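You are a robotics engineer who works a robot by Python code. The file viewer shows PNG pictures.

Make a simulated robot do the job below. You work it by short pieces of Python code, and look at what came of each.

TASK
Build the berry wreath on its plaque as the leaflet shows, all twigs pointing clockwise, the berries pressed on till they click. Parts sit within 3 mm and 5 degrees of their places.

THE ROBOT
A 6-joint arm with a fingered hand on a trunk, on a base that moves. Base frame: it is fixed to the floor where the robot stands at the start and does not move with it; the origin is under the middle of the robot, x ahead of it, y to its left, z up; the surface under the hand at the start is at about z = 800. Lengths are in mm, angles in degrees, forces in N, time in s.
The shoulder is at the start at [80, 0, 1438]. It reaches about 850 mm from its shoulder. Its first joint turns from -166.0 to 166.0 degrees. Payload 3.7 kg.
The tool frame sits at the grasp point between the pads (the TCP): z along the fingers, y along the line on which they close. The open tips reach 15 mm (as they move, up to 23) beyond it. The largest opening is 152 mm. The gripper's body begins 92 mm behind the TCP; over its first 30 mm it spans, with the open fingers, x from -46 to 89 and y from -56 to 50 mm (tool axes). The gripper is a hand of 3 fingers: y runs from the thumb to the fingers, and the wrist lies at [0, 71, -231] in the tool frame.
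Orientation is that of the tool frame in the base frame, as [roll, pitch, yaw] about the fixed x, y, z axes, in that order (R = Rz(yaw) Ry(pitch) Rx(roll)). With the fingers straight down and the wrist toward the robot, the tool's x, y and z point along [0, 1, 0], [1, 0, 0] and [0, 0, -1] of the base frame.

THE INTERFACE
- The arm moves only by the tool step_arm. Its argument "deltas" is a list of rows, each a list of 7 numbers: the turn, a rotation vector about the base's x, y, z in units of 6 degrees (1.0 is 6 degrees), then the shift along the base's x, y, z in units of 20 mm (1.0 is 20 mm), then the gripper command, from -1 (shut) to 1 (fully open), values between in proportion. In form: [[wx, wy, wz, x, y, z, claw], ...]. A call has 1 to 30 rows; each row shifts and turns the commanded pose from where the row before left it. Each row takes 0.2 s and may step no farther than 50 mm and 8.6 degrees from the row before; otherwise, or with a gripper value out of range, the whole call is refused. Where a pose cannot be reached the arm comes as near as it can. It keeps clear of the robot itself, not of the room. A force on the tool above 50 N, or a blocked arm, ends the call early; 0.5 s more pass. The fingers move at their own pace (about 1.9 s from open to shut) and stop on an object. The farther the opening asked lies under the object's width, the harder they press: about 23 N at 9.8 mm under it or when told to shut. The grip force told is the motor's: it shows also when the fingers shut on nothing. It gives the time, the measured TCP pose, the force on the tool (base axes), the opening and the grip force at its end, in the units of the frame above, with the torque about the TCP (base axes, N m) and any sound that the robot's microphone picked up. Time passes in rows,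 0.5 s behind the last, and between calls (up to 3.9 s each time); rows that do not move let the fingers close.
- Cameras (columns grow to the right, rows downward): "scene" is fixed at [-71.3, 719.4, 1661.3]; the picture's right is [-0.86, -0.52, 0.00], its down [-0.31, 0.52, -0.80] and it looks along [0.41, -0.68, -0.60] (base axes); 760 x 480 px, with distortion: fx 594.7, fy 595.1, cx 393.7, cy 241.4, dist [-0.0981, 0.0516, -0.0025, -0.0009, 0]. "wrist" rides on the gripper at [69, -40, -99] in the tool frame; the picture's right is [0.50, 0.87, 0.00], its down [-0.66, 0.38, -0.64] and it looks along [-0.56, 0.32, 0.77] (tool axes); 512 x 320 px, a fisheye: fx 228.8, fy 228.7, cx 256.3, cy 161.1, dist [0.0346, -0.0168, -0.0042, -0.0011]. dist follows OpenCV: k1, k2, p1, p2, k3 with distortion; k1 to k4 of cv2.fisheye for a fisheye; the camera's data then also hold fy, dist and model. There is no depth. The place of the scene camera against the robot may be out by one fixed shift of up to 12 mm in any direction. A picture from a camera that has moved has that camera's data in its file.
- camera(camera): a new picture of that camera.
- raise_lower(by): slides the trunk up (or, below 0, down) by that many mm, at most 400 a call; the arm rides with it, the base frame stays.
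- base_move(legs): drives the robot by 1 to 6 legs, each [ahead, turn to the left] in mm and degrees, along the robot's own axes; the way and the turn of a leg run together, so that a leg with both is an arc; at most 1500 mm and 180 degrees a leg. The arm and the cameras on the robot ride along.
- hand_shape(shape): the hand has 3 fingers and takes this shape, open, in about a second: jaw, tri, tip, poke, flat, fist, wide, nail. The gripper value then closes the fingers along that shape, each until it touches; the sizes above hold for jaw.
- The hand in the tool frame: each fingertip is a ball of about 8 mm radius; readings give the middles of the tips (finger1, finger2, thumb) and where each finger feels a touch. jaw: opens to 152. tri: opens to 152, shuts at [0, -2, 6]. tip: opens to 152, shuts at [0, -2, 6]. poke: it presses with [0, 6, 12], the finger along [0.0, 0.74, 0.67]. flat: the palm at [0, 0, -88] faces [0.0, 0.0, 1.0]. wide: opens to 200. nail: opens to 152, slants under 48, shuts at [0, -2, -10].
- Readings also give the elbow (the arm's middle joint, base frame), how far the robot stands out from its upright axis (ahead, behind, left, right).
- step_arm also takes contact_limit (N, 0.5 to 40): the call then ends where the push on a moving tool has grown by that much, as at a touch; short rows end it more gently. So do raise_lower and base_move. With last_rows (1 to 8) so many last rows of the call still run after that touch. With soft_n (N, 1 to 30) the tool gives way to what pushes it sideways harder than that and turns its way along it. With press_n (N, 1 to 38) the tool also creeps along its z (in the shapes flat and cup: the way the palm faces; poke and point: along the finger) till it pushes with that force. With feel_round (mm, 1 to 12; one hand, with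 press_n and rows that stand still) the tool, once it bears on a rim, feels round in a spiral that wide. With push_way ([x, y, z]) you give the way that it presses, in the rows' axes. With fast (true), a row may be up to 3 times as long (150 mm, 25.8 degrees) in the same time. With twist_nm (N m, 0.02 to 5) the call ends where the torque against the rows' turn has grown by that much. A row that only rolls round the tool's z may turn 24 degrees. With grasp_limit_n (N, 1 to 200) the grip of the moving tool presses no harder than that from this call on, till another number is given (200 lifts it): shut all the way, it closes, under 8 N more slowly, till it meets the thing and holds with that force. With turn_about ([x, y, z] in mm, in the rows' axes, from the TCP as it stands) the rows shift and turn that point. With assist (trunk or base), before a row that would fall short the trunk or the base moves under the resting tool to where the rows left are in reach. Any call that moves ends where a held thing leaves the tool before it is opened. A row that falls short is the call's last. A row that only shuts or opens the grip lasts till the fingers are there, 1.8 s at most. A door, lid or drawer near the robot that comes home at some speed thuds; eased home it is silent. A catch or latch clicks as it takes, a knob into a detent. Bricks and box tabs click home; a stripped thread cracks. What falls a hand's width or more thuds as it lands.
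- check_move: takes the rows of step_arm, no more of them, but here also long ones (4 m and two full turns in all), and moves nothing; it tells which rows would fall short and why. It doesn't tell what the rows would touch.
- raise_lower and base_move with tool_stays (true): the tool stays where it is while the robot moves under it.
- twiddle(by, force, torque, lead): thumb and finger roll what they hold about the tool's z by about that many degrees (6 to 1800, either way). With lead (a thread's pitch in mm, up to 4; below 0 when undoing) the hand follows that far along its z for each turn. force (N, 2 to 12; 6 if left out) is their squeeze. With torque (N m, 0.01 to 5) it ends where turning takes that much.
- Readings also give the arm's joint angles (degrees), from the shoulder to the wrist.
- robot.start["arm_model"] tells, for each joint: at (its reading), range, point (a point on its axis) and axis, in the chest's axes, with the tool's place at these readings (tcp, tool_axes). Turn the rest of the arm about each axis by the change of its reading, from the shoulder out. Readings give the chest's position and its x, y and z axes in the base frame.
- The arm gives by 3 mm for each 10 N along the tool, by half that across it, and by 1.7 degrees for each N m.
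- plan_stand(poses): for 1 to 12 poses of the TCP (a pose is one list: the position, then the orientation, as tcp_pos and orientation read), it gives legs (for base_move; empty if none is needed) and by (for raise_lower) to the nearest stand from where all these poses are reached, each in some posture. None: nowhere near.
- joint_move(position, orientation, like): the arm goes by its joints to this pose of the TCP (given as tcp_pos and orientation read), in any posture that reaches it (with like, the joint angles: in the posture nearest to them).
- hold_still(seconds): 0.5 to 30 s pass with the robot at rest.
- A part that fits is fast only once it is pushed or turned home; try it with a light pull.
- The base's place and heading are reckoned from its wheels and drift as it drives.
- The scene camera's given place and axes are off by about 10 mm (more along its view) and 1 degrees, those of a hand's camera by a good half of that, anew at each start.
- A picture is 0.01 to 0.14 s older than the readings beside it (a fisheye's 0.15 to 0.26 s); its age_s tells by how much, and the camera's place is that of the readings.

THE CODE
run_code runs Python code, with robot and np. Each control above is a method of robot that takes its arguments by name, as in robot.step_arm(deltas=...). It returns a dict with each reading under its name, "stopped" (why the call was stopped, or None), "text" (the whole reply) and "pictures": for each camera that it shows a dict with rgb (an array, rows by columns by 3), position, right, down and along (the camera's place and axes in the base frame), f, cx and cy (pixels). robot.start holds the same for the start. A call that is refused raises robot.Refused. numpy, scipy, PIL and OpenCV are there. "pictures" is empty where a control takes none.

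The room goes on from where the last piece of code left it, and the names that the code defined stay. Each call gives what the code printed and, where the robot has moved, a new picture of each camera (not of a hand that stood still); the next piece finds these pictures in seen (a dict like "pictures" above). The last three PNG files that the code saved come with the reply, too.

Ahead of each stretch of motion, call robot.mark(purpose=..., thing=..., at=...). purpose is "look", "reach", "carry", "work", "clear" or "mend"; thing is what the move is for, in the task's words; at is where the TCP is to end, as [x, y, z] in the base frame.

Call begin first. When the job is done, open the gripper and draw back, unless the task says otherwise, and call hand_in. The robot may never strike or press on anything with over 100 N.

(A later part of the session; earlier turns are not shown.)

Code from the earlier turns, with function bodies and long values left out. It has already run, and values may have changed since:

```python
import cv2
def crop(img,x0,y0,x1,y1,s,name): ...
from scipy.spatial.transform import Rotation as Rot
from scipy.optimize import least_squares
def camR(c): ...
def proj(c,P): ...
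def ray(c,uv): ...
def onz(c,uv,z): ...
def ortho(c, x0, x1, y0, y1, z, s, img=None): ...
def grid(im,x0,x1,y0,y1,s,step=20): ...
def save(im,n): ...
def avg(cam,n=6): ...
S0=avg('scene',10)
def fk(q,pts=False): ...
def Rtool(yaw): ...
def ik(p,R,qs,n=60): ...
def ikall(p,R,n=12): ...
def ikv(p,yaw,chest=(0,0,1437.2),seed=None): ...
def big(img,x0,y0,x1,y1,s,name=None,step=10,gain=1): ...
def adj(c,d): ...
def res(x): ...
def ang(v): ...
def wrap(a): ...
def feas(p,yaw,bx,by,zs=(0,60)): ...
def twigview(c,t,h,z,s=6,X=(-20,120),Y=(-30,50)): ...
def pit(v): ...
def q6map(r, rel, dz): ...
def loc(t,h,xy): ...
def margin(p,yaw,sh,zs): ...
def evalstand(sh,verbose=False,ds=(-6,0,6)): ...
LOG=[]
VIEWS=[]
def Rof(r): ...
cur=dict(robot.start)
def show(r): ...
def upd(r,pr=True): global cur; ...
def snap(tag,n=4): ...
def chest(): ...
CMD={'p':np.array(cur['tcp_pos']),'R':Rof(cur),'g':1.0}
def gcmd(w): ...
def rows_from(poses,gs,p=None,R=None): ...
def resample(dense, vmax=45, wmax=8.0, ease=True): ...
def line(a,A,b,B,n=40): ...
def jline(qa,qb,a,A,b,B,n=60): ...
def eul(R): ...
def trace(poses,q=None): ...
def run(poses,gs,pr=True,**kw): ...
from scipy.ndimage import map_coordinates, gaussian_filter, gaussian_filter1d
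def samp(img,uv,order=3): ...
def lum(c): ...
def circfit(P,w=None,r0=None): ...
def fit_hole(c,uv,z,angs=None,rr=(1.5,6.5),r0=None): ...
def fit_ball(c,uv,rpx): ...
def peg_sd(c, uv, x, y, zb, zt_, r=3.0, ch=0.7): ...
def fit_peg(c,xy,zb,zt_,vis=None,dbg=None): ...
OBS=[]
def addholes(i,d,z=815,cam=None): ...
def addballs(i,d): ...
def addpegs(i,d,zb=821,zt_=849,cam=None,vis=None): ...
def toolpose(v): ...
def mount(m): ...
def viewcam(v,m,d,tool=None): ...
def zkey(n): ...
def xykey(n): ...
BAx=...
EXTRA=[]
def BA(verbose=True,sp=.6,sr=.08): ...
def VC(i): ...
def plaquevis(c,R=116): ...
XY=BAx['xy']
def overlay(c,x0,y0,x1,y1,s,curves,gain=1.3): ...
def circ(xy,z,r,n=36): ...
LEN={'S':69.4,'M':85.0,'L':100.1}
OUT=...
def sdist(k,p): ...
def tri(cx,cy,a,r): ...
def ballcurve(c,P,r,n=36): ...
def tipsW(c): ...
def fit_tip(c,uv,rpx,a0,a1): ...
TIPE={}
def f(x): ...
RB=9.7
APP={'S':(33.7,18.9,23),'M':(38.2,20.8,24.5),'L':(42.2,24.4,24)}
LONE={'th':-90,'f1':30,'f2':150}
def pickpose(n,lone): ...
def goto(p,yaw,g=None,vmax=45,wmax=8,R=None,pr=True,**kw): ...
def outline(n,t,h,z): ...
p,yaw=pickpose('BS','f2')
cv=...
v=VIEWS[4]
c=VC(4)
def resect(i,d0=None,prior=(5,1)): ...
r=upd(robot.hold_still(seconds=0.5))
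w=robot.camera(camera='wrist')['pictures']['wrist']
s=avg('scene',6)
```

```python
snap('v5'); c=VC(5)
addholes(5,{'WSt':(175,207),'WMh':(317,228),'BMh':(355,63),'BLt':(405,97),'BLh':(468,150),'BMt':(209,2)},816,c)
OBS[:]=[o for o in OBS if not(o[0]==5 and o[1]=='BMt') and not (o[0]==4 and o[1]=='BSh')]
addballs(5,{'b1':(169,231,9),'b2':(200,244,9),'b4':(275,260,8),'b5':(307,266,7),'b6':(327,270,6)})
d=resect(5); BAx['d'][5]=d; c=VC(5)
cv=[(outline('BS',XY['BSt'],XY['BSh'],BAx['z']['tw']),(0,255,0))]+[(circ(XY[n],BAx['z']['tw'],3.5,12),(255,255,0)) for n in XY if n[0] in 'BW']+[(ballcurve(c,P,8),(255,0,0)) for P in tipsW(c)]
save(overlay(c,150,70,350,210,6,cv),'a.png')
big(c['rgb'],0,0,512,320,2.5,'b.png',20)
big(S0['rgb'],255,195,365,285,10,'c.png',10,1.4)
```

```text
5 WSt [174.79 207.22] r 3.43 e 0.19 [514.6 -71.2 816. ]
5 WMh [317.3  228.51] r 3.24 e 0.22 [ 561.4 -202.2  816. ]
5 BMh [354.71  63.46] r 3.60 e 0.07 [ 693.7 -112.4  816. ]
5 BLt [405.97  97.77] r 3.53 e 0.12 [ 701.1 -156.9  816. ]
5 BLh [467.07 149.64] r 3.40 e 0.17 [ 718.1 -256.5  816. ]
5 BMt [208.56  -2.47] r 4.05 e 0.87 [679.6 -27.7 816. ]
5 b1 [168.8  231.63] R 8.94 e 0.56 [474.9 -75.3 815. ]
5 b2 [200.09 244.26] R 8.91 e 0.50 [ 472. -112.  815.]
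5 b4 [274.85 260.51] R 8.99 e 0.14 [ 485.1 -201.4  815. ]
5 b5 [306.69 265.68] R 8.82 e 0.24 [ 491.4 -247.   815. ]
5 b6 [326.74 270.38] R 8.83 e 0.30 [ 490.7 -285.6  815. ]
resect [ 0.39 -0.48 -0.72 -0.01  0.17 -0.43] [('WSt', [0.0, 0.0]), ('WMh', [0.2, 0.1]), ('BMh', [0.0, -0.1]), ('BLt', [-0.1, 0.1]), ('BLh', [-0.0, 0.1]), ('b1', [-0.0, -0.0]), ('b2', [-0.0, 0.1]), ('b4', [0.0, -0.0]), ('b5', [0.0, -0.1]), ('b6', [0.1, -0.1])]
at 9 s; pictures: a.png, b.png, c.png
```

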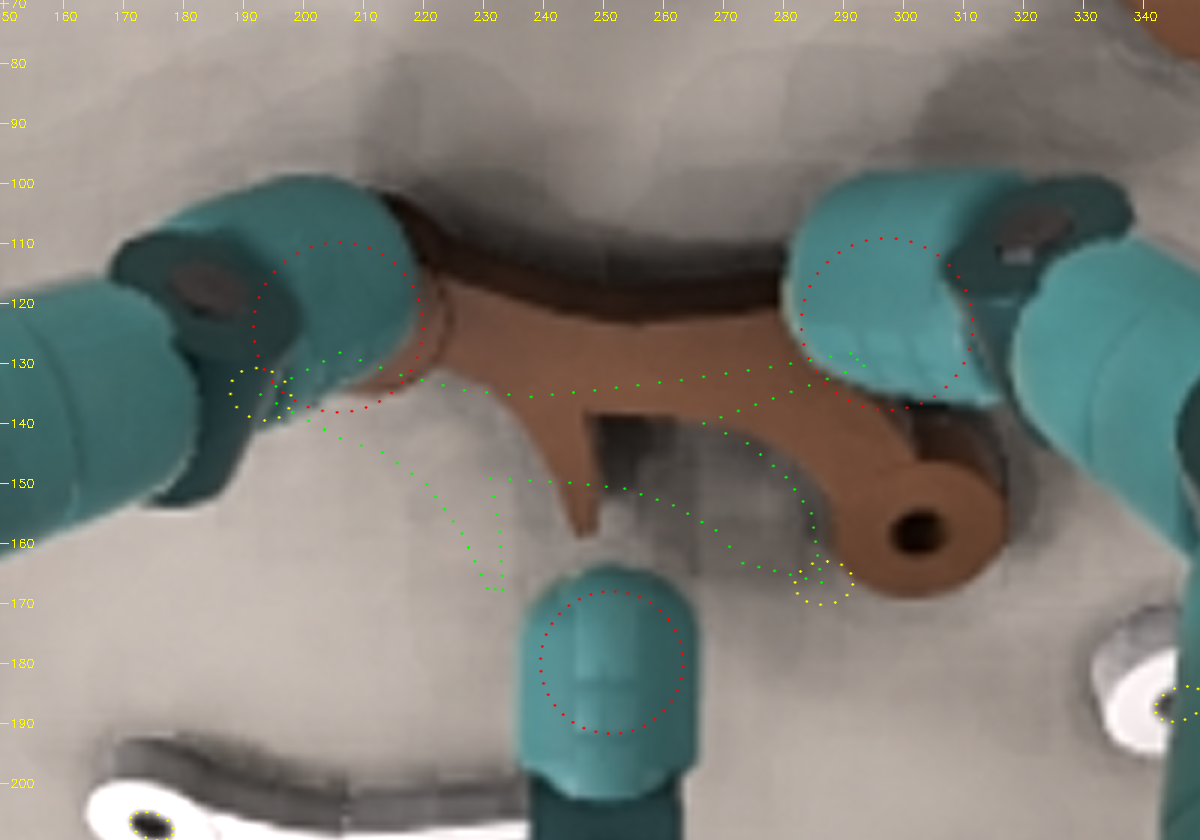

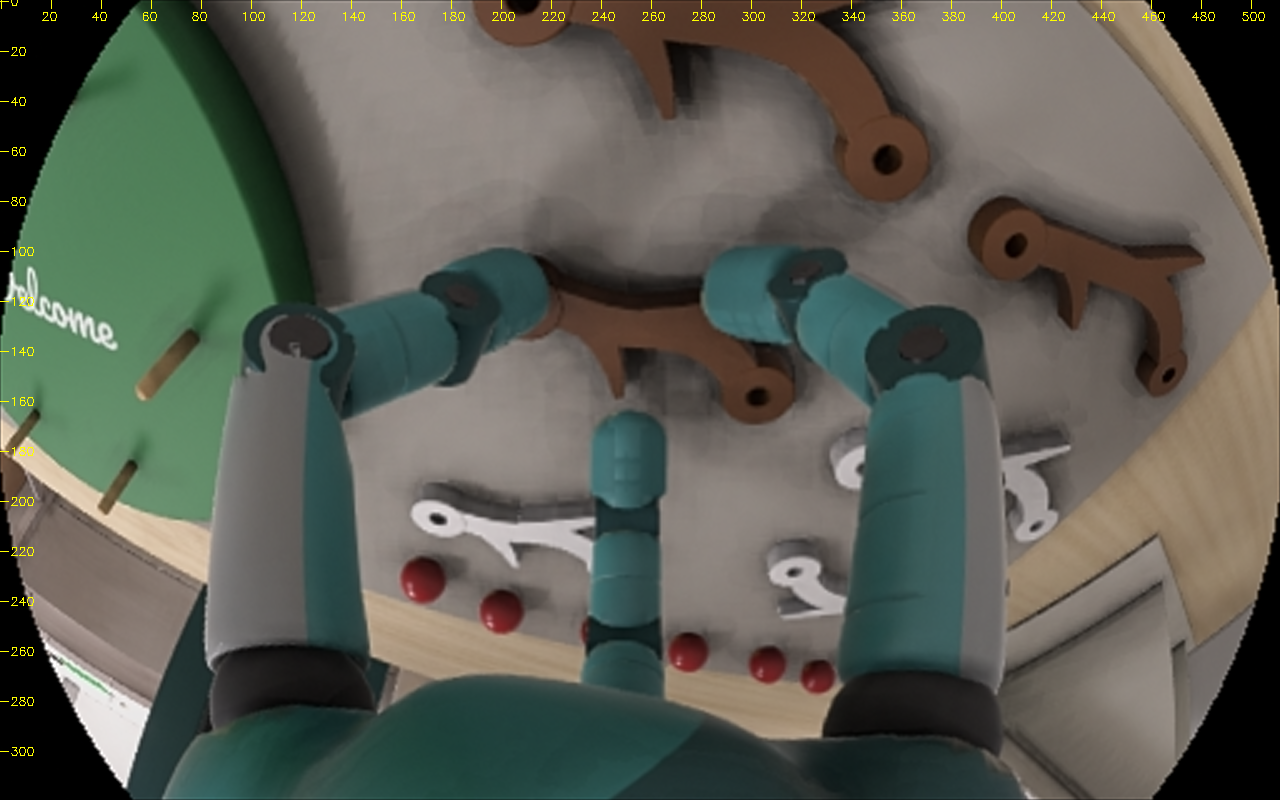

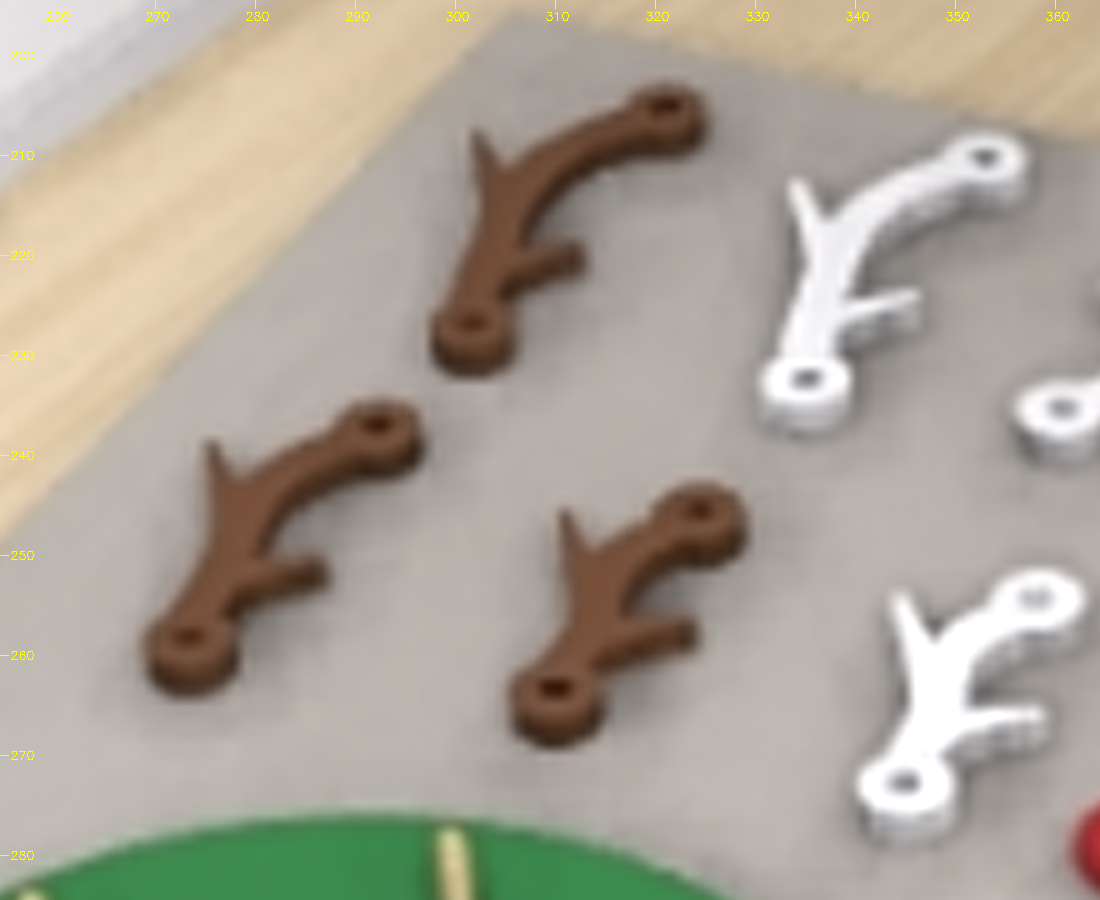

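```python
def triang(cs,uvs):
    A=np.zeros((3,3)); b=np.zeros(3)
    for c,uv in zip(cs,uvs):
        d=ray(c,uv)[0]; M=np.eye(3)-np.outer(d,d); A+=M; b+=M@c['position']
    return np.linalg.solve(A,b)
S2=adj(S0,BAx['S']); c=VC(5)
P=triang([c,S2],[(302.5,158.2),(320.8,242.6)]); print(P,proj(c,P),proj(S2,P))
P=triang([c,S2],[(354.7,63.5),(292.4,236.8)]); print(P)
for z in (816,820,824,828,832): print(z,np.round(onz(c,[(302.5,158.2),(207,120),(246.5,159)],z),1).tolist(),np.round(onz(S2,(320.8,242.6),z),1))
print('tips',np.round(tipsW(c),1))
Sn=adj(s,BAx['S'])
cv=[(ballcurve(Sn,c['tcpE']+c['RtE']@np.array([32*np.cos(a),32*np.sin(a),5.6]),10),(255,0,0)) for a in np.radians([30,150,-90])]
save(overlay(Sn,285,230,340,275,18,cv,1.4),'a.png')
save(np.vstack([big(VIEWS[4]['rgb'],180,95,330,175,8,None,10,1.6),big(VIEWS[5]['rgb'],180,95,330,175,8,None,10,1.6)]),'b.png')
```

```text
[ 623.48458751 -129.69180197  816.77625985] [[302.47107283 158.1545141 ]] [[320.80950504 242.58669577]]
[ 693.65183676 -112.89853553  816.61878349]
816 [[623.0, -130.2, 816.0], [615.2, -60.6, 816.0], [601.1, -97.6, 816.0]] [[ 624.1 -130.4  816. ]]
820 [[625.3, -127.7, 820.0], [617.7, -60.4, 820.0], [604.1, -96.1, 820.0]] [[ 620.8 -126.3  820. ]]
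824 [[627.6, -125.1, 824.0], [620.3, -60.1, 824.0], [607.1, -94.6, 824.0]] [[ 617.4 -122.2  824. ]]
828 [[629.9, -122.6, 828.0], [622.8, -59.8, 828.0], [610.1, -93.1, 828.0]] [[ 614.  -118.1  828. ]]
832 [[632.2, -120.0, 832.0], [625.3, -59.5, 832.0], [613.1, -91.7, 832.0]] [[ 610.6 -114.   832. ]]
tips [[ 648.7 -103.4  829.4]
 [ 597.4 -104.5  829.8]
 [ 621.3  -60.2  829.9]]
at 9 s; pictures: a.png, b.png
```

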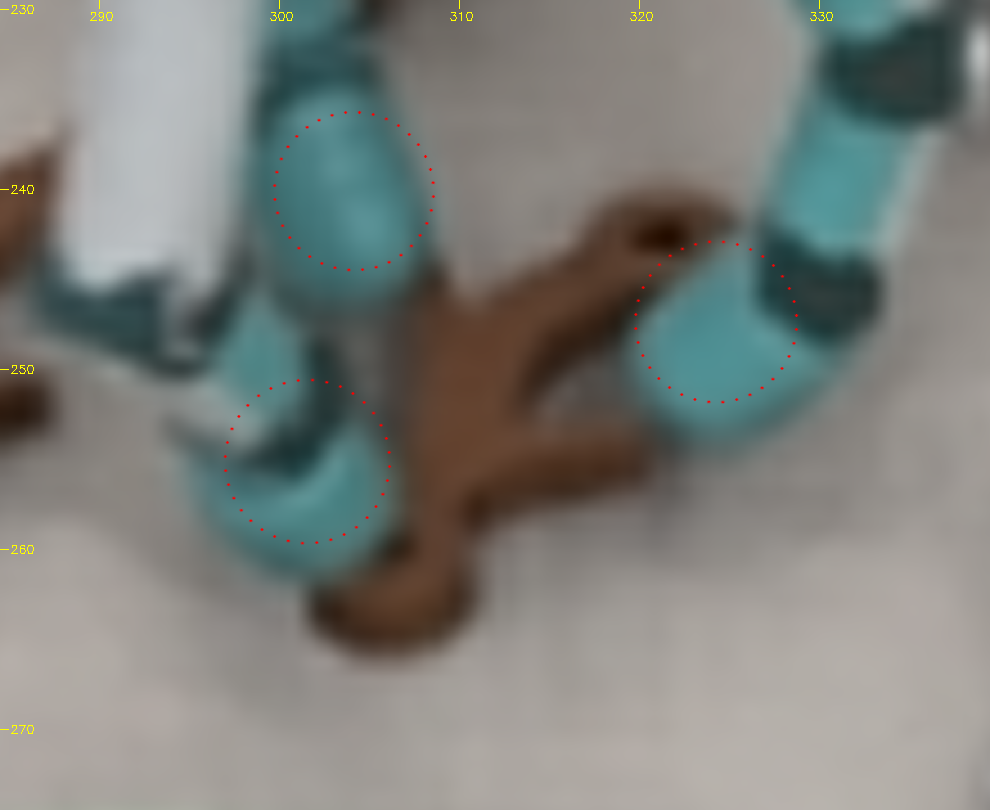

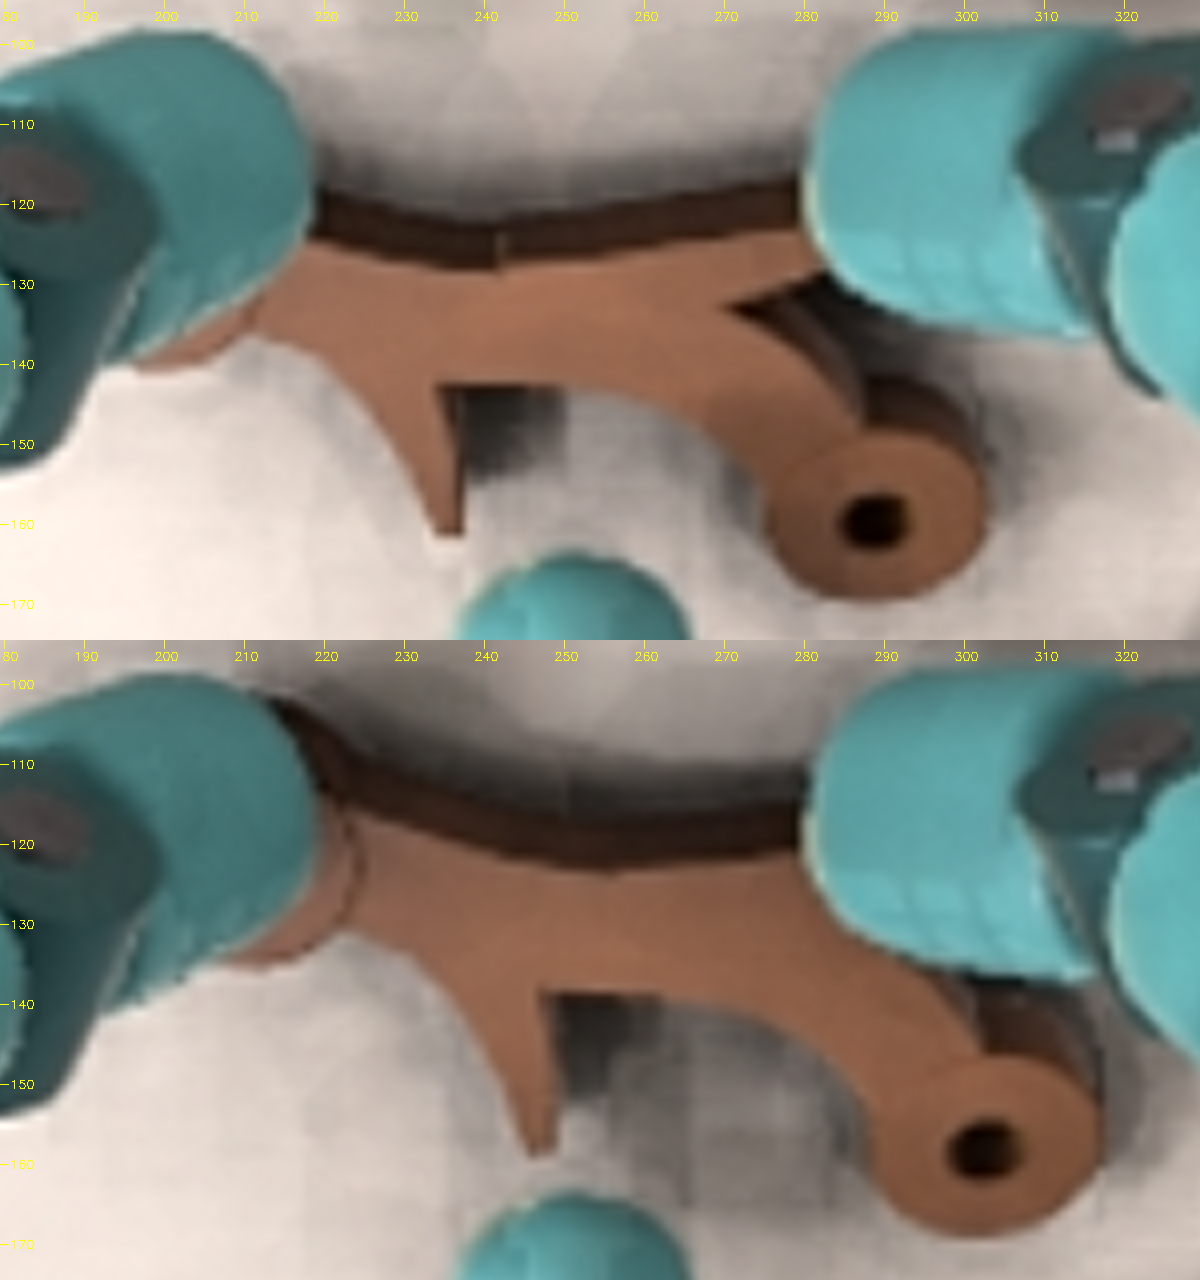

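```python
c=VC(5)
for j,(uv,rp,a0,a1) in enumerate([((299,116),18,100,250),((251,179),15,15,165),((201,116),18,-45,85)]): TIPE[5,j]=fit_tip(c,uv,rp,a0,a1)
def tipres(m,R=10,dz=0,dr=0):
    r=[]
    for i,rr,zz in ((1,86,5.3),(5,32.15,5.5)):
        c=viewcam(VIEWS[i],m,np.zeros(6)); o=c['RtE'].T@(c['position']-c['tcpE'])
        for j,a in enumerate((30,150,-90)):
            V=ray(c,TIPE[i,j])@c['RtE']; q=rr+(dr if i==1 else 0); P=np.array([q*np.cos(np.radians(a)),q*np.sin(np.radians(a)),zz+(dz if i==1 else 0)])
            r.append(np.linalg.norm(np.cross(V,P-o),axis=1)-R)
    return np.concatenate(r)
s=least_squares(lambda x:np.r_[tipres(x[:6],x[6],x[7],x[8])/.5,x[3:6]/.6,x[7:]/1.],np.r_[BAx['m'][:6],10,0,0]); print(np.round(s.x,2),np.std(s.fun)*.5)
print(np.round(tipres(s.x[:6],*s.x[6:]).reshape(6,25)[:,::4],1))
for i in (1,2,3,4): VIEWS[i]['loose']=6
BA()
mt=np.r_[s.x[:6],0,0,0]; c=viewcam(VIEWS[5],mt,np.zeros(6))
def tipballs(c,w,z=5.5): return [c['tcpE']+c['RtE']@np.array([(w/2+10)*np.cos(a),(w/2+10)*np.sin(a),z]) for a in np.radians([30,150,-90])]
save(overlay(c,150,70,350,210,6,[(ballcurve(c,P,10),(255,0,0)) for P in tipballs(c,44.3)]),'a.png')
```

```text
[ 2.54  5.54 -8.88  0.83 -0.51  0.22 10.44 -1.01 -0.08] 0.33833877126169765
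[[-0.1 -0.1 -0.  -0.  -0.  -0.1 -0.3]
 [-0.4 -0.1 -0.1  0.5 -0.   0.  -0.3]
 [-0.1  0.  -0.1 -0.1  0.1 -0.1 -0. ]
 [ 0.5  0.6  0.3  0.5  0.7  0.4 -0.3]
 [-0.2  0.1 -0.2 -0.4 -1.  -0.4 -0.3]
 [-0.4 -0.1  0.   0.5  0.7  0.1 -0. ]]
cost 13.8 n 134 mount [ 3.21  4.83 -2.04  0.56 -0.73  0.21  0.1   0.26  0.04] +- [1.81 1.75 3.8  0.16 0.15 0.4  0.25 0.51 0.47]
z {'tw': (814.02, 3.98), 'be': (812.59, 4.0), 'pb': (824.14, 3.99), 'pt': (849.99, 3.96)}
0 [ 0.53  0.7   0.17 -0.   -0.    0.26] BLt(0.1,0.1) BLh(-0.1,0.1) BMh(-0.0,-0.1) BSh(0.0,-0.0) WLt(-0.1,-0.0) WLh(0.2,0.1) WMt(0.1,0.1) WMh(0.1,-0.1) b6(0.0,0.0) b5(-0.0,0.0)
1 [ 0.58  1.28 -1.07 -0.19  0.14  0.17] BLt(-0.1,0.1) BLh(0.2,-0.0) WLh(-0.0,-0.1) WMt(-0.1,-0.0) b6(-0.1,-0.1)
2 [-0.95  1.6   0.58  0.02 -0.03  0.28] BSh(0.0,0.0) BLt(-0.0,-0.1) BLh(-0.0,0.0) WLt(-0.0,-0.0) WLh(0.1,0.0) WMt(0.0,-0.1) WSh(-0.0,0.0) b3(-0.0,0.0)
3 [-0.22  0.13 -0.19  0.02 -0.16  0.37] BSt(-0.0,-0.0) BMh(-0.0,0.1) BLt(0.0,-0.0) BLh(-0.0,-0.1) WSt(-0.0,-0.0) WMh(-0.0,-0.1) WLh(-0.1,0.2) b1(0.0,0.0) b2(0.0,-0.0) b4(-0.0,0.0) b5(0.0,-0.0) b6(0.0,0.1) P2(0.0,-0.1) P2T(-0.1,-0.0) P3(0.1,-0.1) P3T(-0.1,0.1) P4(-0.1,0.1) P4T(0.1,-0.2)
4 [-1.4  -0.62  3.31  0.03  0.19  0.24] WSt(0.0,0.0) WMh(-0.0,0.2) BMh(0.0,-0.0) BLt(-0.0,0.0) BLh(0.0,-0.0) b1(-0.0,0.0) b2(0.1,-0.0) b4(0.0,-0.1) b5(-0.0,0.0) b6(-0.0,-0.0)
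5 [ 0.04 -0.08 -0.21  0.01  0.01 -0.05] WSt(0.0,-0.0) WMh(0.1,0.0) BMh(0.0,-0.0) BLt(-0.0,-0.0) BLh(-0.1,0.1) b1(0.0,-0.0) b2(-0.0,0.1) b4(0.0,0.0) b5(-0.0,-0.1) b6(0.0,-0.0)
S [-5.220e+00 -4.830e+00 -2.129e+01 -1.000e-02  3.200e-01  1.000e-02] BLt(0.0,-0.1) BLh(0.1,0.0) BMt(0.0,0.0) BMh(-0.1,0.3) BSt(0.1,-0.2) BSh(-0.2,0.2) WLt(-0.1,-0.0) WLh(-0.0,-0.1) WMt(0.2,-0.0) WMh(-0.0,-0.0) WSt(0.0,-0.0) WSh(-0.0,-0.0) b6(-0.1,-0.0) b5(0.0,0.1) b4(0.0,0.0) b3(-0.0,-0.1) b2(-0.0,0.1) b1(-0.1,-0.0) P1(0.2,-0.1) P1T(-0.2,0.1) P2(0.2,-0.2) P2T(0.2,0.2) P3(-0.2,-0.3) P3T(-0.2,-0.2) P4(0.1,0.0) P4T(0.2,0.4) P5(-0.0,0.0) P5T(0.0,-0.0) P6(0.0,-0.0) P6T(-0.0,0.0)
{'BLh': [717.04, -255.45], 'BLt': [700.7, -156.89], 'BMh': [693.53, -112.68], 'BMt': [679.52, -28.68], 'BSh': [610.69, -125.62], 'BSt': [599.36, -57.48], 'P1': [607.91, 153.94], 'P2': [618.58, 85.23], 'P3': [559.28, 25.34], 'P4': [465.16, 60.81], 'P5': [454.1, 129.04], 'P6': [513.99, 189.16], 'WLh': [636.03, -278.67], 'WLt': [619.63, -180.16], 'WMh': [561.89, -201.5], 'WMt': [569.18, -286.28], 'WSh': [526.93, -139.44], 'WSt': [515.85, -71.3], 'b1': [465.5, -78.61], 'b2': [462.58, -117.12], 'b3': [472.9, -164.35], 'b4': [478.02, -209.64], 'b5': [485.52, -255.97], 'b6': [485.13, -295.13]}
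at 9 s; pictures: a.png
```

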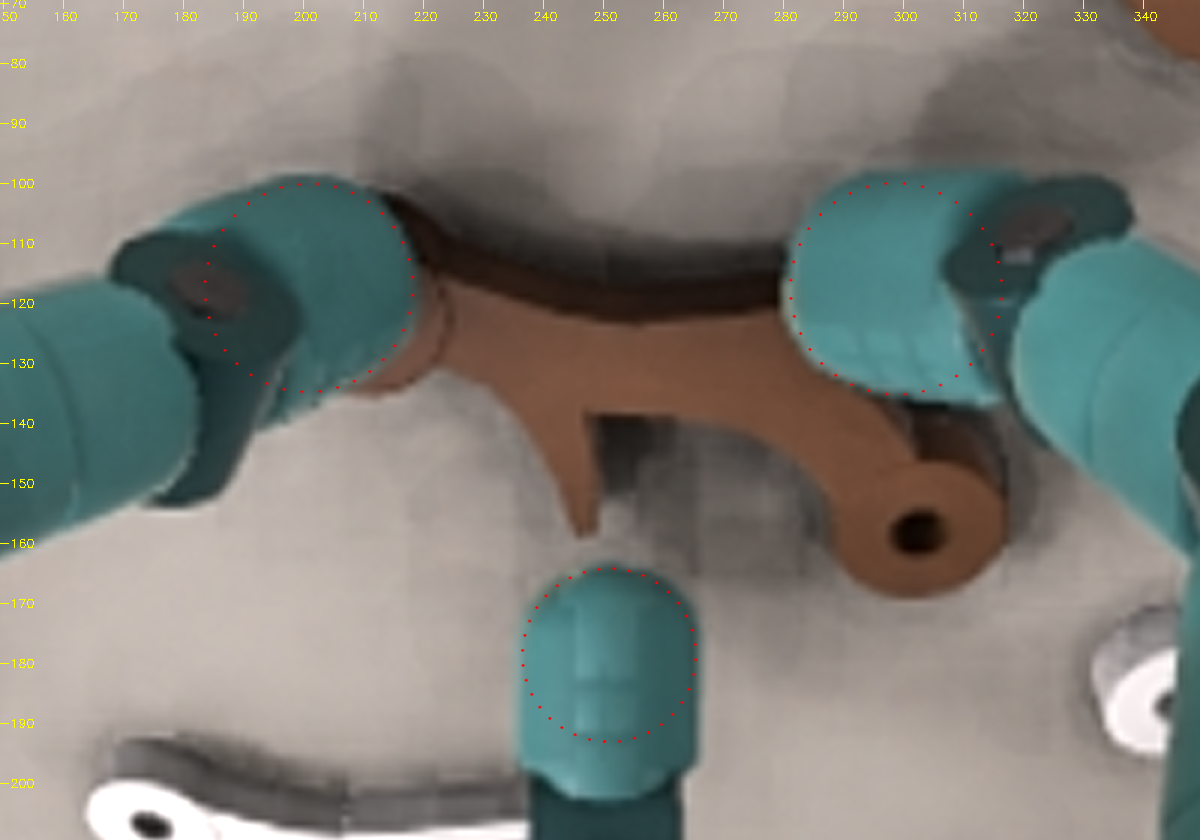

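```python
EXTRA[:]=[lambda m,Z,XY:[(Z['tw']-820.4)/.7], lambda m,Z,XY:tipres(m,10.35,-.7,0)[::4]/1.2]
VIEWS[1]['loose']=2
BA(False)
def tealmask(c):
    I=np.asarray(c['rgb'],np.float64)+3; m=((I[...,1]>1.15*I[...,0])&(I[...,2]>.88*I[...,1]))
    return cv2.dilate(cv2.morphologyEx(m.astype(np.uint8),cv2.MORPH_OPEN,np.ones((2,2),np.uint8)),np.ones((5,5),np.uint8)).astype(float)
def edge_meas(c,P,N,w=2.0,mask=None,minc=14):
    # P points (n,3) on the top face's edge, N outward normals (n,3); returns offset along N and validity
    I=np.asarray(c['rgb'],np.float64); ts=np.arange(-w,w+1e-6,.1)
    uv=proj(c,(P[:,None,:]+N[:,None,:]*ts[None,:,None]).reshape(-1,3)).reshape(len(P),len(ts),2)
    V=np.stack([samp(I[...,k],uv) for k in range(3)],-1)
    ok=(uv[...,0].min(1)>2)&(uv[...,1].min(1)>1)&(uv[...,0].max(1)<509)&(uv[...,1].max(1)<317)
    if mask is not None: ok&=samp(mask,uv,0).max(1)<.5
    G=gaussian_filter1d(V,2.5,axis=1,order=1,mode='nearest'); g=np.linalg.norm(G,axis=2); g=g*np.exp(-.5*(ts/(1.2*w))**2)
    k=g.argmax(1); ok&=(k>2)&(k<len(ts)-3); g=np.linalg.norm(G,axis=2)
    off=np.zeros(len(P))
    for i in range(len(P)):
        a,b=max(k[i]-7,0),min(k[i]+8,len(ts)); ww=np.maximum(g[i,a:b]-.5*g[i,k[i]],0); off[i]=(ww*ts[a:b]).sum()/(ww.sum()+1e-9)
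        if np.linalg.norm(V[i,a]-V[i,b-1])<minc: ok[i]=False
    return off,ok
def model0(k):
    P=np.array(OUT[k],float); L=LEN[k]; pts=[];nrm=[]
    for a,b in zip(P,np.roll(P,-1,0)):
        l=np.linalg.norm(b-a); n=max(1,int(l/1.5)); t=(b-a)/l
        for f in (np.arange(n)+.5)/n:
            q=a+(b-a)*f; nn=np.array([-t[1],t[0]])
            if min(np.hypot(*q),np.hypot(q[0]-L,q[1]))>12.5 and sdist(k,q+2.5*nn)>2.0 and sdist(k,q-2*nn)<-1.2: pts.append(q);nrm.append(nn)
    return np.array(pts),np.array(nrm)
def ringpts(k,R=10.3,rh=3.5):
    pts=[];nrm=[];kind=[]
    for cx in (0,LEN[k]):
        for a in np.radians(np.arange(0,360,10)):
            n=np.array([np.cos(a),np.sin(a)]); q=np.array([cx,0])+R*n
            if -cv2.pointPolygonTest(np.float32(OUT[k]),tuple(map(float,q)),True)>2.5: pts.append(q);nrm.append(n);kind.append(1)
        for a in np.radians(np.arange(0,360,20)):
            n=np.array([np.cos(a),np.sin(a)]); pts.append(np.array([cx,0])+rh*n);nrm.append(-n);kind.append(2)
    return np.array(pts),np.array(nrm),np.array(kind)
def Tw(x):  # pose: x,y,z of tail hole top, yaw, pitch, roll
    return np.array(x[:3]),Rot.from_euler('ZYX',x[3:6],degrees=True).as_matrix()
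def make_template(n,c,t,h,hs):
    P,N=model0(n[1]); o,R=Tw([t[0],t[1],BAx['z']['tw'],ang(h-t),0,0]); m=tealmask(c)
    for it in range(2):
        off,ok=edge_meas(c,o+np.c_[P,np.full(len(P),-hs)]@R.T,np.c_[N,np.zeros(len(P))]@R.T,2.0,m); P=P+N*(off*ok)[:,None]
    return P[ok],N[ok]
def fit_twig(c,k,tpl,x0,hs,prior=(5,5,.05,5,.02,.02),w0=2.5,holes=True,extra_mask=None,pr=True):
    Pr,Nr,kd=ringpts(k)
    if not holes: Pr,Nr,kd=Pr[kd==1],Nr[kd==1],kd[kd==1]
    P=np.r_[np.c_[tpl[0],np.full(len(tpl[0]),-hs)],np.c_[Pr,np.zeros(len(Pr))]]; N=np.c_[np.r_[tpl[1],Nr],np.zeros(len(P))]; kd=np.r_[np.zeros(len(tpl[0]),int),kd]
    x=np.r_[x0,0,0,0].astype(float); m=tealmask(c)
    if extra_mask is not None: m=np.maximum(m,extra_mask)
    for w in (w0,w0,1.6,1.4,1.4):
        o,R=Tw(x); Pw=o+P@R.T; Nw=N@R.T; off,ok=edge_meas(c,Pw,Nw,w,m)
        uv=proj(c,Pw+Nw*off[:,None]); V=ray(c,uv[ok])
        def f(y):
            o,R=Tw(y); Vl=V@R; cl=R.T@(c['position']-o); Q=cl+Vl*((P[ok,2]-cl[2])/Vl[:,2])[:,None]
            return np.r_[(((Q-P[ok])*N[ok]).sum(1)-y[6:9][kd[ok]])/.25,(y[:6]-x0)/np.array(prior),y[6:9]/.15]
        s=least_squares(f,x,loss='cauchy',f_scale=1.0); x=s.x
    e=s.fun[:ok.sum()]*.25; sd=np.sqrt(np.diag(np.linalg.inv(s.jac.T@s.jac))); o,R=Tw(x)
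    if pr: print('twig',np.round(x,2),'sd',np.round(sd[:6],2),'n',np.bincount(kd[ok],minlength=3),'mad %.2f'%np.median(np.abs(e)),'head',np.round(o+R[:,0]*LEN[k],2))
    Pw=o+P@R.T
    return x[:6],[(Pw[ok],(0,255,0)),(Pw[~ok],(255,0,255))] if (~ok).any() else [(Pw,(0,255,0))],float(np.median(np.abs(e)))
XY=BAx['xy']; zt_=BAx['z']['tw']
for hs in (0,.5,1,1.5):
    tpl=make_template('BL',VC(2),XY['BLt'],XY['BLh'],hs); print('hs',hs)
    for i in (3,5): x,cv,_=fit_twig(VC(i),'L',tpl,np.r_[XY['BLt'],zt_,ang(XY['BLh']-XY['BLt']),0,0],hs)
print(XY['BLt'],XY['BLh'])
save(overlay(VC(5),380,70,500,170,9,cv),'a.png')
```

```text
cost 17.7 n 173 mount [ 3.    5.02 -8.43  0.55 -0.69  0.17  0.11  0.33  0.02] +- [0.53 0.53 0.7  0.15 0.15 0.22 0.24 0.51 0.47]
z {'tw': (820.37, 0.6), 'be': (818.9, 0.69), 'pb': (830.46, 0.83), 'pt': (856.32, 0.79)}
4 [-1.39 -0.66  3.37  0.02  0.2   0.21] WSt(0.0,0.0) WMh(-0.0,0.2) BMh(0.0,-0.0) BLt(-0.0,0.0) BLh(0.0,-0.0) b1(-0.0,0.0) b2(0.1,-0.0) b4(0.0,-0.1) b5(-0.0,0.0) b6(-0.0,-0.0)
5 [ 0.09 -0.09 -0.13  0.01  0.01 -0.07] WSt(0.0,-0.0) WMh(0.1,0.0) BMh(0.0,-0.0) BLt(-0.0,-0.0) BLh(-0.1,0.1) b1(-0.0,-0.0) b2(-0.0,0.1) b4(0.0,0.0) b5(-0.0,-0.1) b6(-0.0,-0.0)
hs 0
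twig [ 7.0060e+02 -1.5717e+02  8.2036e+02 -8.0510e+01  1.0000e-02 -0.0000e+00
  2.0000e-02  1.2000e-01  6.0000e-02] sd [0.06 0.06 0.05 0.06 0.03 0.02] n [106  54  36] mad 0.17 head [ 717.1  -255.9   820.34]
twig [ 7.0060e+02 -1.5723e+02  8.2037e+02 -8.0480e+01  9.0000e-02 -0.0000e+00
  6.0000e-02  1.0000e-01  3.0000e-02] sd [0.07 0.09 0.05 0.06 0.04 0.02] n [107  54  36] mad 0.22 head [ 717.16 -255.96  820.22]
hs 0.5
twig [ 7.0059e+02 -1.5720e+02  8.2036e+02 -8.0500e+01  1.0000e-02 -0.0000e+00
  3.0000e-02  1.3000e-01  6.0000e-02] sd [0.06 0.06 0.05 0.06 0.02 0.02] n [103  54  36] mad 0.16 head [ 717.11 -255.93  820.34]
twig [ 7.0059e+02 -1.5727e+02  8.2037e+02 -8.0450e+01  6.0000e-02  0.0000e+00
  8.0000e-02  9.0000e-02  4.0000e-02] sd [0.07 0.08 0.05 0.06 0.04 0.02] n [102  54  36] mad 0.19 head [ 717.19 -255.98  820.27]
hs 1
twig [ 7.0058e+02 -1.5723e+02  8.2036e+02 -8.0490e+01  1.0000e-02  0.0000e+00
  6.0000e-02  1.3000e-01  6.0000e-02] sd [0.06 0.06 0.05 0.06 0.03 0.02] n [99 54 36] mad 0.16 head [ 717.12 -255.96  820.34]
twig [ 7.0055e+02 -1.5730e+02  8.2037e+02 -8.0440e+01  6.0000e-02  0.0000e+00
  1.6000e-01  9.0000e-02  5.0000e-02] sd [0.07 0.08 0.05 0.06 0.04 0.02] n [93 54 36] mad 0.19 head [ 717.18 -256.01  820.25]
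hs 1.5
twig [ 7.0057e+02 -1.5724e+02  8.2036e+02 -8.0480e+01  1.0000e-02  0.0000e+00
  1.2000e-01  1.3000e-01  6.0000e-02] sd [0.06 0.06 0.05 0.06 0.03 0.02] n [99 54 36] mad 0.19 head [ 717.13 -255.96  820.34]
twig [ 7.0049e+02 -1.5731e+02  8.2036e+02 -8.0410e+01  6.0000e-02  0.0000e+00
  2.6000e-01  8.0000e-02  6.0000e-02] sd [0.07 0.08 0.05 0.06 0.04 0.02] n [84 54 36] mad 0.20 head [ 717.17 -256.01  820.26]
[ 700.63370634 -157.22567808] [ 716.97002572 -255.86081067]
at 9 s; pictures: a.png
```

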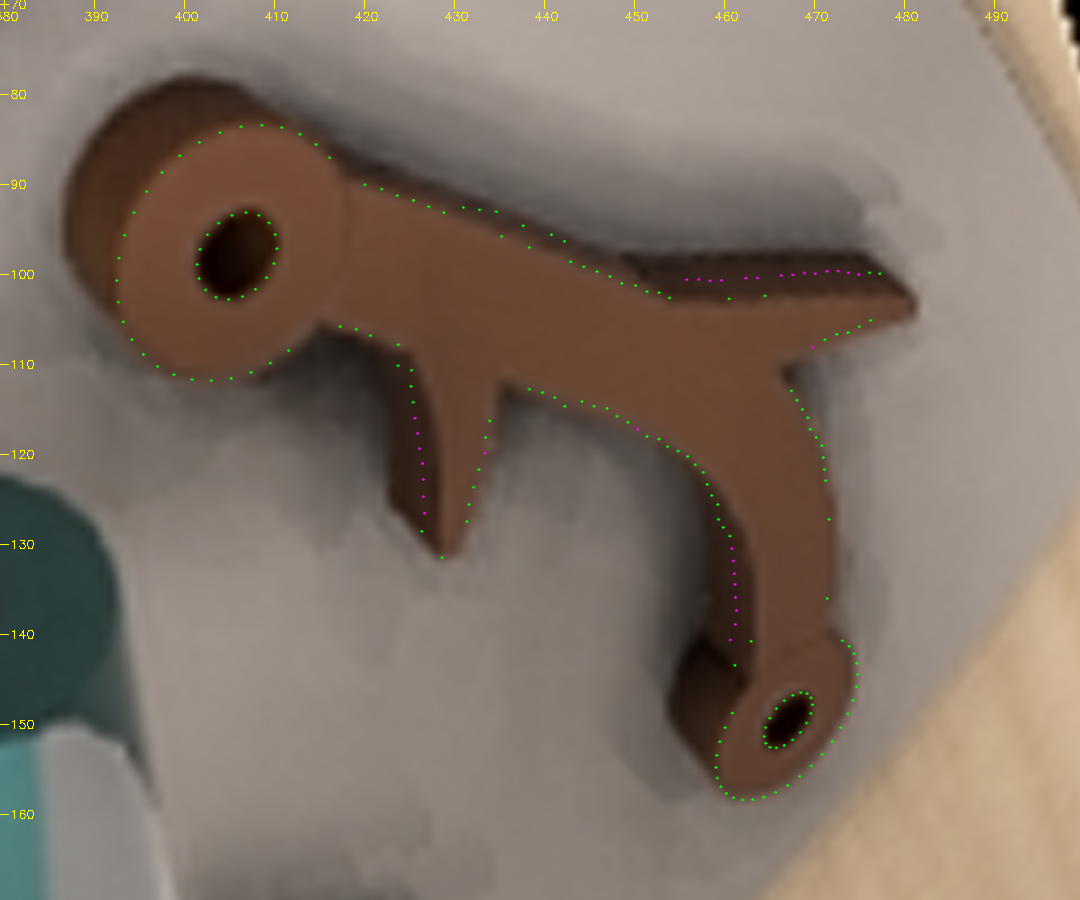

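```python
_em=edge_meas
def edge_meas(c,P,N,w=2.0,mask=None,minc=14):
    off,ok=_em(c,P,N,w,mask,minc)
    d=c['position']-P; wall=8*(d*N).sum(1)/d[:,2]
    return off,ok&~((wall>.15)&(wall<w+.6))
HS=.3; TPL={}
TPL['BS']=make_template('BS',VC(3),XY['BSt'],XY['BSh'],HS); print(len(TPL['BS'][0]))
x,cv,_=fit_twig(VC(3),'S',TPL['BS'],np.r_[XY['BSt'],zt_,ang(XY['BSh']-XY['BSt']),0,0],HS); a=overlay(VC(3),185,65,325,135,8,cv)
c=VC(5); h=onz(c,fit_hole(c,(302.5,158.2),zt_)[0],zt_)[0]; print(h)
best=None
for th in (-80,-82,-84,-86):
    t=h[:2]-69.4*np.array([np.cos(np.radians(th)),np.sin(np.radians(th))])
    x,cv,e=fit_twig(c,'S',TPL['BS'],np.r_[t,zt_,th,0,0],HS)
    if best is None or e<best[0]: best=(e,x,cv)
e,x,cv=best
save(np.vstack([a,overlay(c,185,95,325,175,8,cv)]),'a.png')
```

```text
66
twig [ 5.9923e+02 -5.7760e+01  8.2036e+02 -8.0530e+01  0.0000e+00  0.0000e+00
 -0.0000e+00  4.0000e-02 -5.0000e-02] sd [0.06 0.06 0.05 0.09 0.02 0.02] n [66 23 16] mad 0.01 head [ 610.65 -126.21  820.36]
[ 622.67669092 -130.62807354  820.36680042]
twig [ 6.1370e+02 -6.2150e+01  8.2035e+02 -8.2480e+01  0.0000e+00  0.0000e+00
 -7.0000e-02  6.0000e-02  1.1000e-01] sd [0.13 0.09 0.05 0.14 0.02 0.02] n [52 25 17] mad 0.14 head [ 622.78 -130.95  820.35]
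twig [ 6.1370e+02 -6.2140e+01  8.2036e+02 -8.2480e+01  0.0000e+00  0.0000e+00
 -7.0000e-02  6.0000e-02  1.1000e-01] sd [0.13 0.09 0.05 0.14 0.02 0.02] n [52 25 17] mad 0.14 head [ 622.78 -130.95  820.35]
twig [ 6.1370e+02 -6.2140e+01  8.2036e+02 -8.2480e+01  0.0000e+00  0.0000e+00
 -7.0000e-02  6.0000e-02  1.1000e-01] sd [0.13 0.09 0.05 0.14 0.02 0.02] n [52 25 17] mad 0.14 head [ 622.78 -130.95  820.35]
twig [ 6.1370e+02 -6.2140e+01  8.2036e+02 -8.2490e+01  0.0000e+00  0.0000e+00
 -7.0000e-02  6.0000e-02  1.1000e-01] sd [0.13 0.09 0.05 0.14 0.02 0.02] n [52 25 17] mad 0.14 head [ 622.78 -130.95  820.35]
at 9 s; pictures: a.png
```

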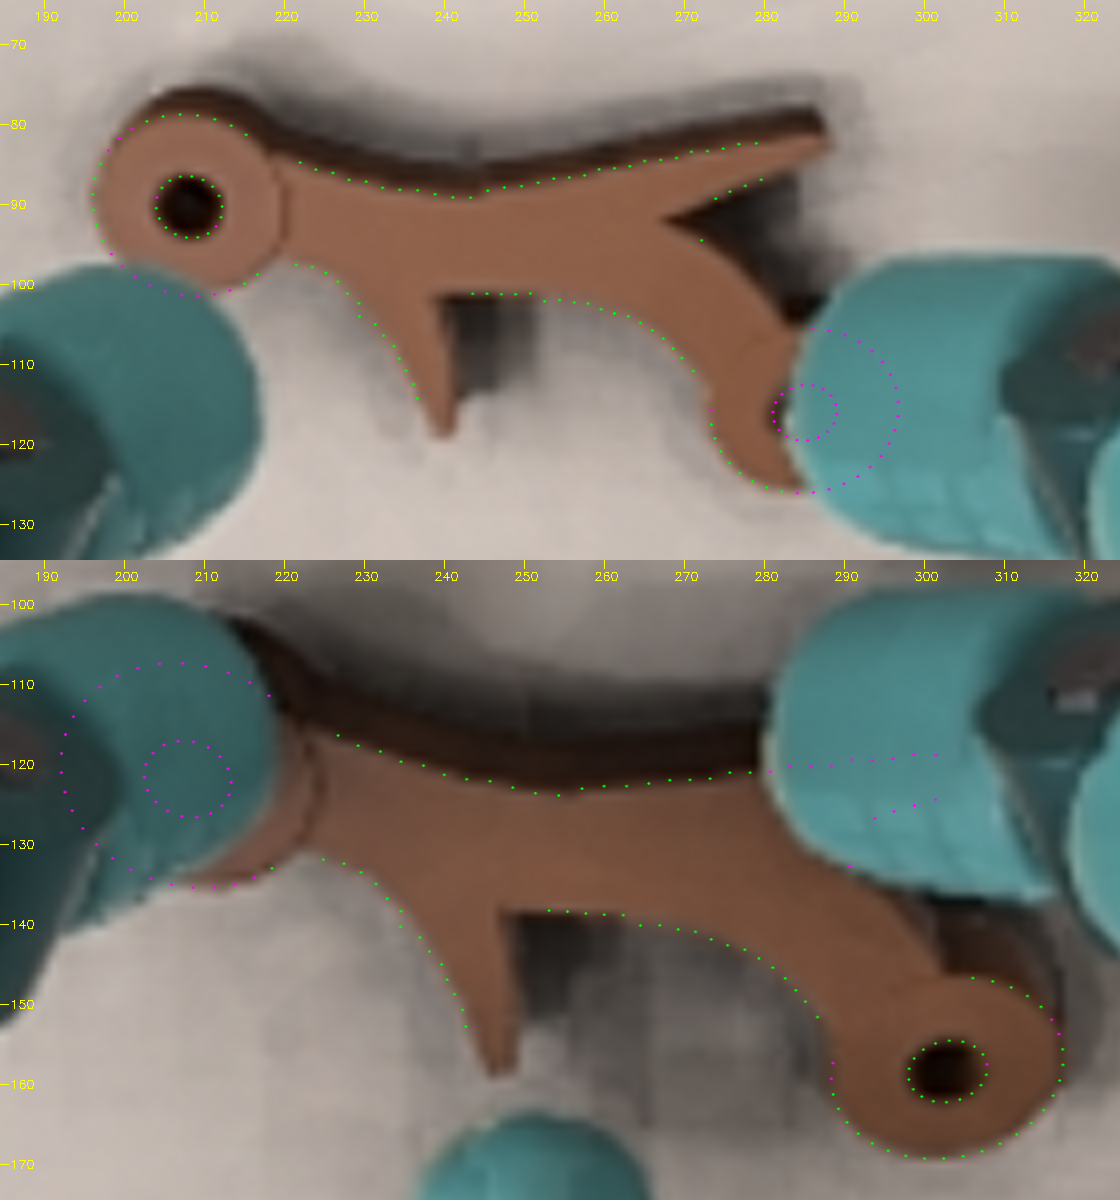

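```python
np.set_printoptions(suppress=True,linewidth=200)
OLD={}
def retire(n):
    # keep the old observations under another name, as the part has moved
    for e in (['t','h'] if n[0] in 'BW' else ['']):
        k=n+e; OLD[k]=OLD.get(k,0)+1; k2=k+'_%d'%OLD[k]
        for o in OBS:
            if o[1]==k: o[1]=k2
        if k in BAx['xy']: BAx['xy'][k2]=BAx['xy'].pop(k)
def settwig(n,x):
    o,R=Tw(x); BAx['xy'][n+'t']=o[:2].copy(); BAx['xy'][n+'h']=(o+R[:,0]*LEN[n[1]])[:2]
retire('BS'); settwig('BS',x)
c=VC(5); OFF=c['tcpE']-CMD['p']; OFF[2]=-1.1; print('off',OFF,eul(c['RtE']),eul(CMD['R']))
def via(wps,g=None,vmax=45,wmax=8,still=2,pr=True,**kw):
    dense=[]; p,R=CMD['p'],CMD['R']
    for P,Q in wps:
        Q=Rtool(Q) if np.isscalar(Q) else Q; P=np.array(P,float); dense+=line(p,R,P,Q,20); p,R=P,Q
    ps=resample(dense,vmax,wmax); ps+=[ps[-1]]*still
    return run(ps,CMD['g'] if g is None else g,pr,**kw)
p,yaw=pickpose('BS','f2'); print(p,yaw)
robot.mark(purpose='mend',thing='short brown twig',at=[p[0],p[1],828])
via([(CMD['p']+[0,0,6],CMD['R']),(np.r_[p,841]-OFF,yaw)],vmax=7)
def autofeat(i,skip=(),pegs=True,pr=False):
    c=VC(i); m=tealmask(c); I=np.asarray(c['rgb'],float); added=[]
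    def clear(P):
        uv=proj(c,P)
        if uv[:,0].min()<3 or uv[:,0].max()>508 or uv[:,1].min()<2 or uv[:,1].max()>317: return False
        return samp(np.maximum(m,HANDMASK),uv,0).max()<.5 and samp(I.sum(2),uv,1).min()>8
    for n,xy in list(BAx['xy'].items()):
        if '_' in n or n[:2] in skip or n in skip: continue
        z=BAx['z'][zkey(n)]; dist=np.linalg.norm(np.r_[xy,z]-c['position']); el=(c['position'][2]-z)/dist
        if n[0] in 'BW' and dist<330 and el>.42 and clear(circ(xy,z,6.5)):
            p,r,e=fit_hole(c,proj(c,[*xy,z])[0],z)
            if abs(r-3.4)<.4 and e<.35: OBS.append([i,n,p,.15 if n[0]=='B' else .35]); added.append(n)
        if n[0]=='b' and dist<330 and clear(ballcurve(c,np.r_[xy,z],12)):
            p,a,e=fit_ball(c,proj(c,[*xy,z])[0],9/dist*c['f'])
            if abs(a*dist-9)<.4 and e<.4: OBS.append([i,n,p,.25]); added.append(n)
        if pegs and n[0]=='P' and dist<300 and clear(np.r_[circ(xy,z,5),circ(xy,BAx['z']['pt'],5),circ(xy,z+13,5)]) and plaquevis(c,119)(proj(c,circ(xy,BAx['z']['pt'],3))).all():
            pb_,pt_,x,e=fit_peg(c,xy,z,BAx['z']['pt'],plaquevis(c,119))
            if e<.12 and abs(x[3]-3)<.25 and abs(x[2]-BAx['z']['pt'])<2.5: OBS.append([i,n,pb_,.3]); OBS.append([i,n+'T',pt_,.3]); added.append(n)
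    if pr: print('features',added)
    return added
HANDMASK=np.zeros((320,512),np.uint8)
cv2.fillPoly(HANDMASK,[np.int32([(60,320),(78,262),(85,150),(92,120),(125,115),(145,135),(142,170),(152,262),(235,265),(232,195),(270,195),(270,265),(328,262),(345,150),(345,120),(390,115),(405,150),(408,270),(425,320)])],1); HANDMASK=HANDMASK.astype(float)
def look(tag,skip=(),pegs=True,full=False):
    snap(tag); i=len(VIEWS)-1; autofeat(i,skip,pegs,True)
    if any(o[0]==i for o in OBS):
        BAx['d'][i]=resect(i,prior=(.7,.1))
    c=VC(i); print('tcpE',np.round(c['tcpE'],2),eul(c['RtE']),'cmd',np.round(CMD['p'],2),eul(CMD['R']),'off',np.round(c['tcpE']-CMD['p'],2))
    return c
c=look('v6',skip=('BS',))
def twigx(n): t,h=BAx['xy'][n+'t'],BAx['xy'][n+'h']; return np.r_[t,BAx['z']['tw'],ang(h-t),0,0]
x,cv,e=fit_twig(c,'S',TPL['BS'],twigx('BS'),HS)
def clearance(n,x,c,w):
    o,R=Tw(x); print('clearance f1,f2,thumb',[round(sdist(n[1],(R.T@(P-o))[:2])-RB,1) for P in tipballs(c,w)],'centre',np.round((R.T@(c['tcpE']-o)),1))
clearance('BS',x,c,cur['grip_width'])
save(overlay(c,150,70,350,210,6,cv),'a.png')
```

```text
off [-1.54634158 -1.2117621  -1.1       ] [-179.7    0.     2.3] [180.    0.    2.2]
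[636.84718765 -93.08258835] 0.5151078005520162
time_s 10.3 | tcp_pos [638.4, -92.5, 840.0] | orientation [180.0, 0.0, 0.7] | wrist_force [-0.6, -0.5, 0.3] | moment [0.03, -0.02, 0.0] | grip_width 44.4 | grasp_force 0.1 | fingertips [[25.9, 15.2, 5.9], [-25.4, 14.6, 5.7], [-0.4, -30.5, 5.8]] | joint angles [20.0, 33.0, 0.0, 53.0, 37.5, -100.0, 71.3] | chest position [113.1, -0.1, 1392.0] | stopped None
    mean force [-0.26, 0.02, 0.14]
    joints allow a turn about the tool's z of [90.0, -40.0]
features ['BLt', 'BLh', 'BMh', 'WLt', 'WMh', 'WSt', 'P3', 'BMt']
resect [-0.4  -0.13 -0.17  0.04 -0.09  0.23] [('BLt', [0.0, 0.0]), ('BLh', [-0.1, -0.0]), ('BMh', [0.1, 0.0]), ('WLt', [0.2, -0.1]), ('WMh', [-0.2, 0.1]), ('WSt', [0.3, 0.1]), ('P3', [0.4, -0.0]), ('P3T', [0.4, 0.0]), ('BMt', [-0.3, -0.1])]
tcpE [637.44 -92.86 840.73] [179.9  -0.    0.9] cmd [638.39 -91.87 842.1 ] [180.    0.    0.5] off [-0.96 -0.99 -1.37]
twig [613.69 -62.03 820.36 -82.57   0.     0.    -0.02  -0.06   0.04] sd [0.11 0.07 0.05 0.11 0.02 0.02] n [61 31 16] mad 0.11 head [ 622.67 -130.85  820.35]
clearance f1,f2,thumb [6.3, 4.0, np.float64(3.2)] centre [33.6 19.6 20.4]
at 10 s; pictures: scene, wrist, a.png
```

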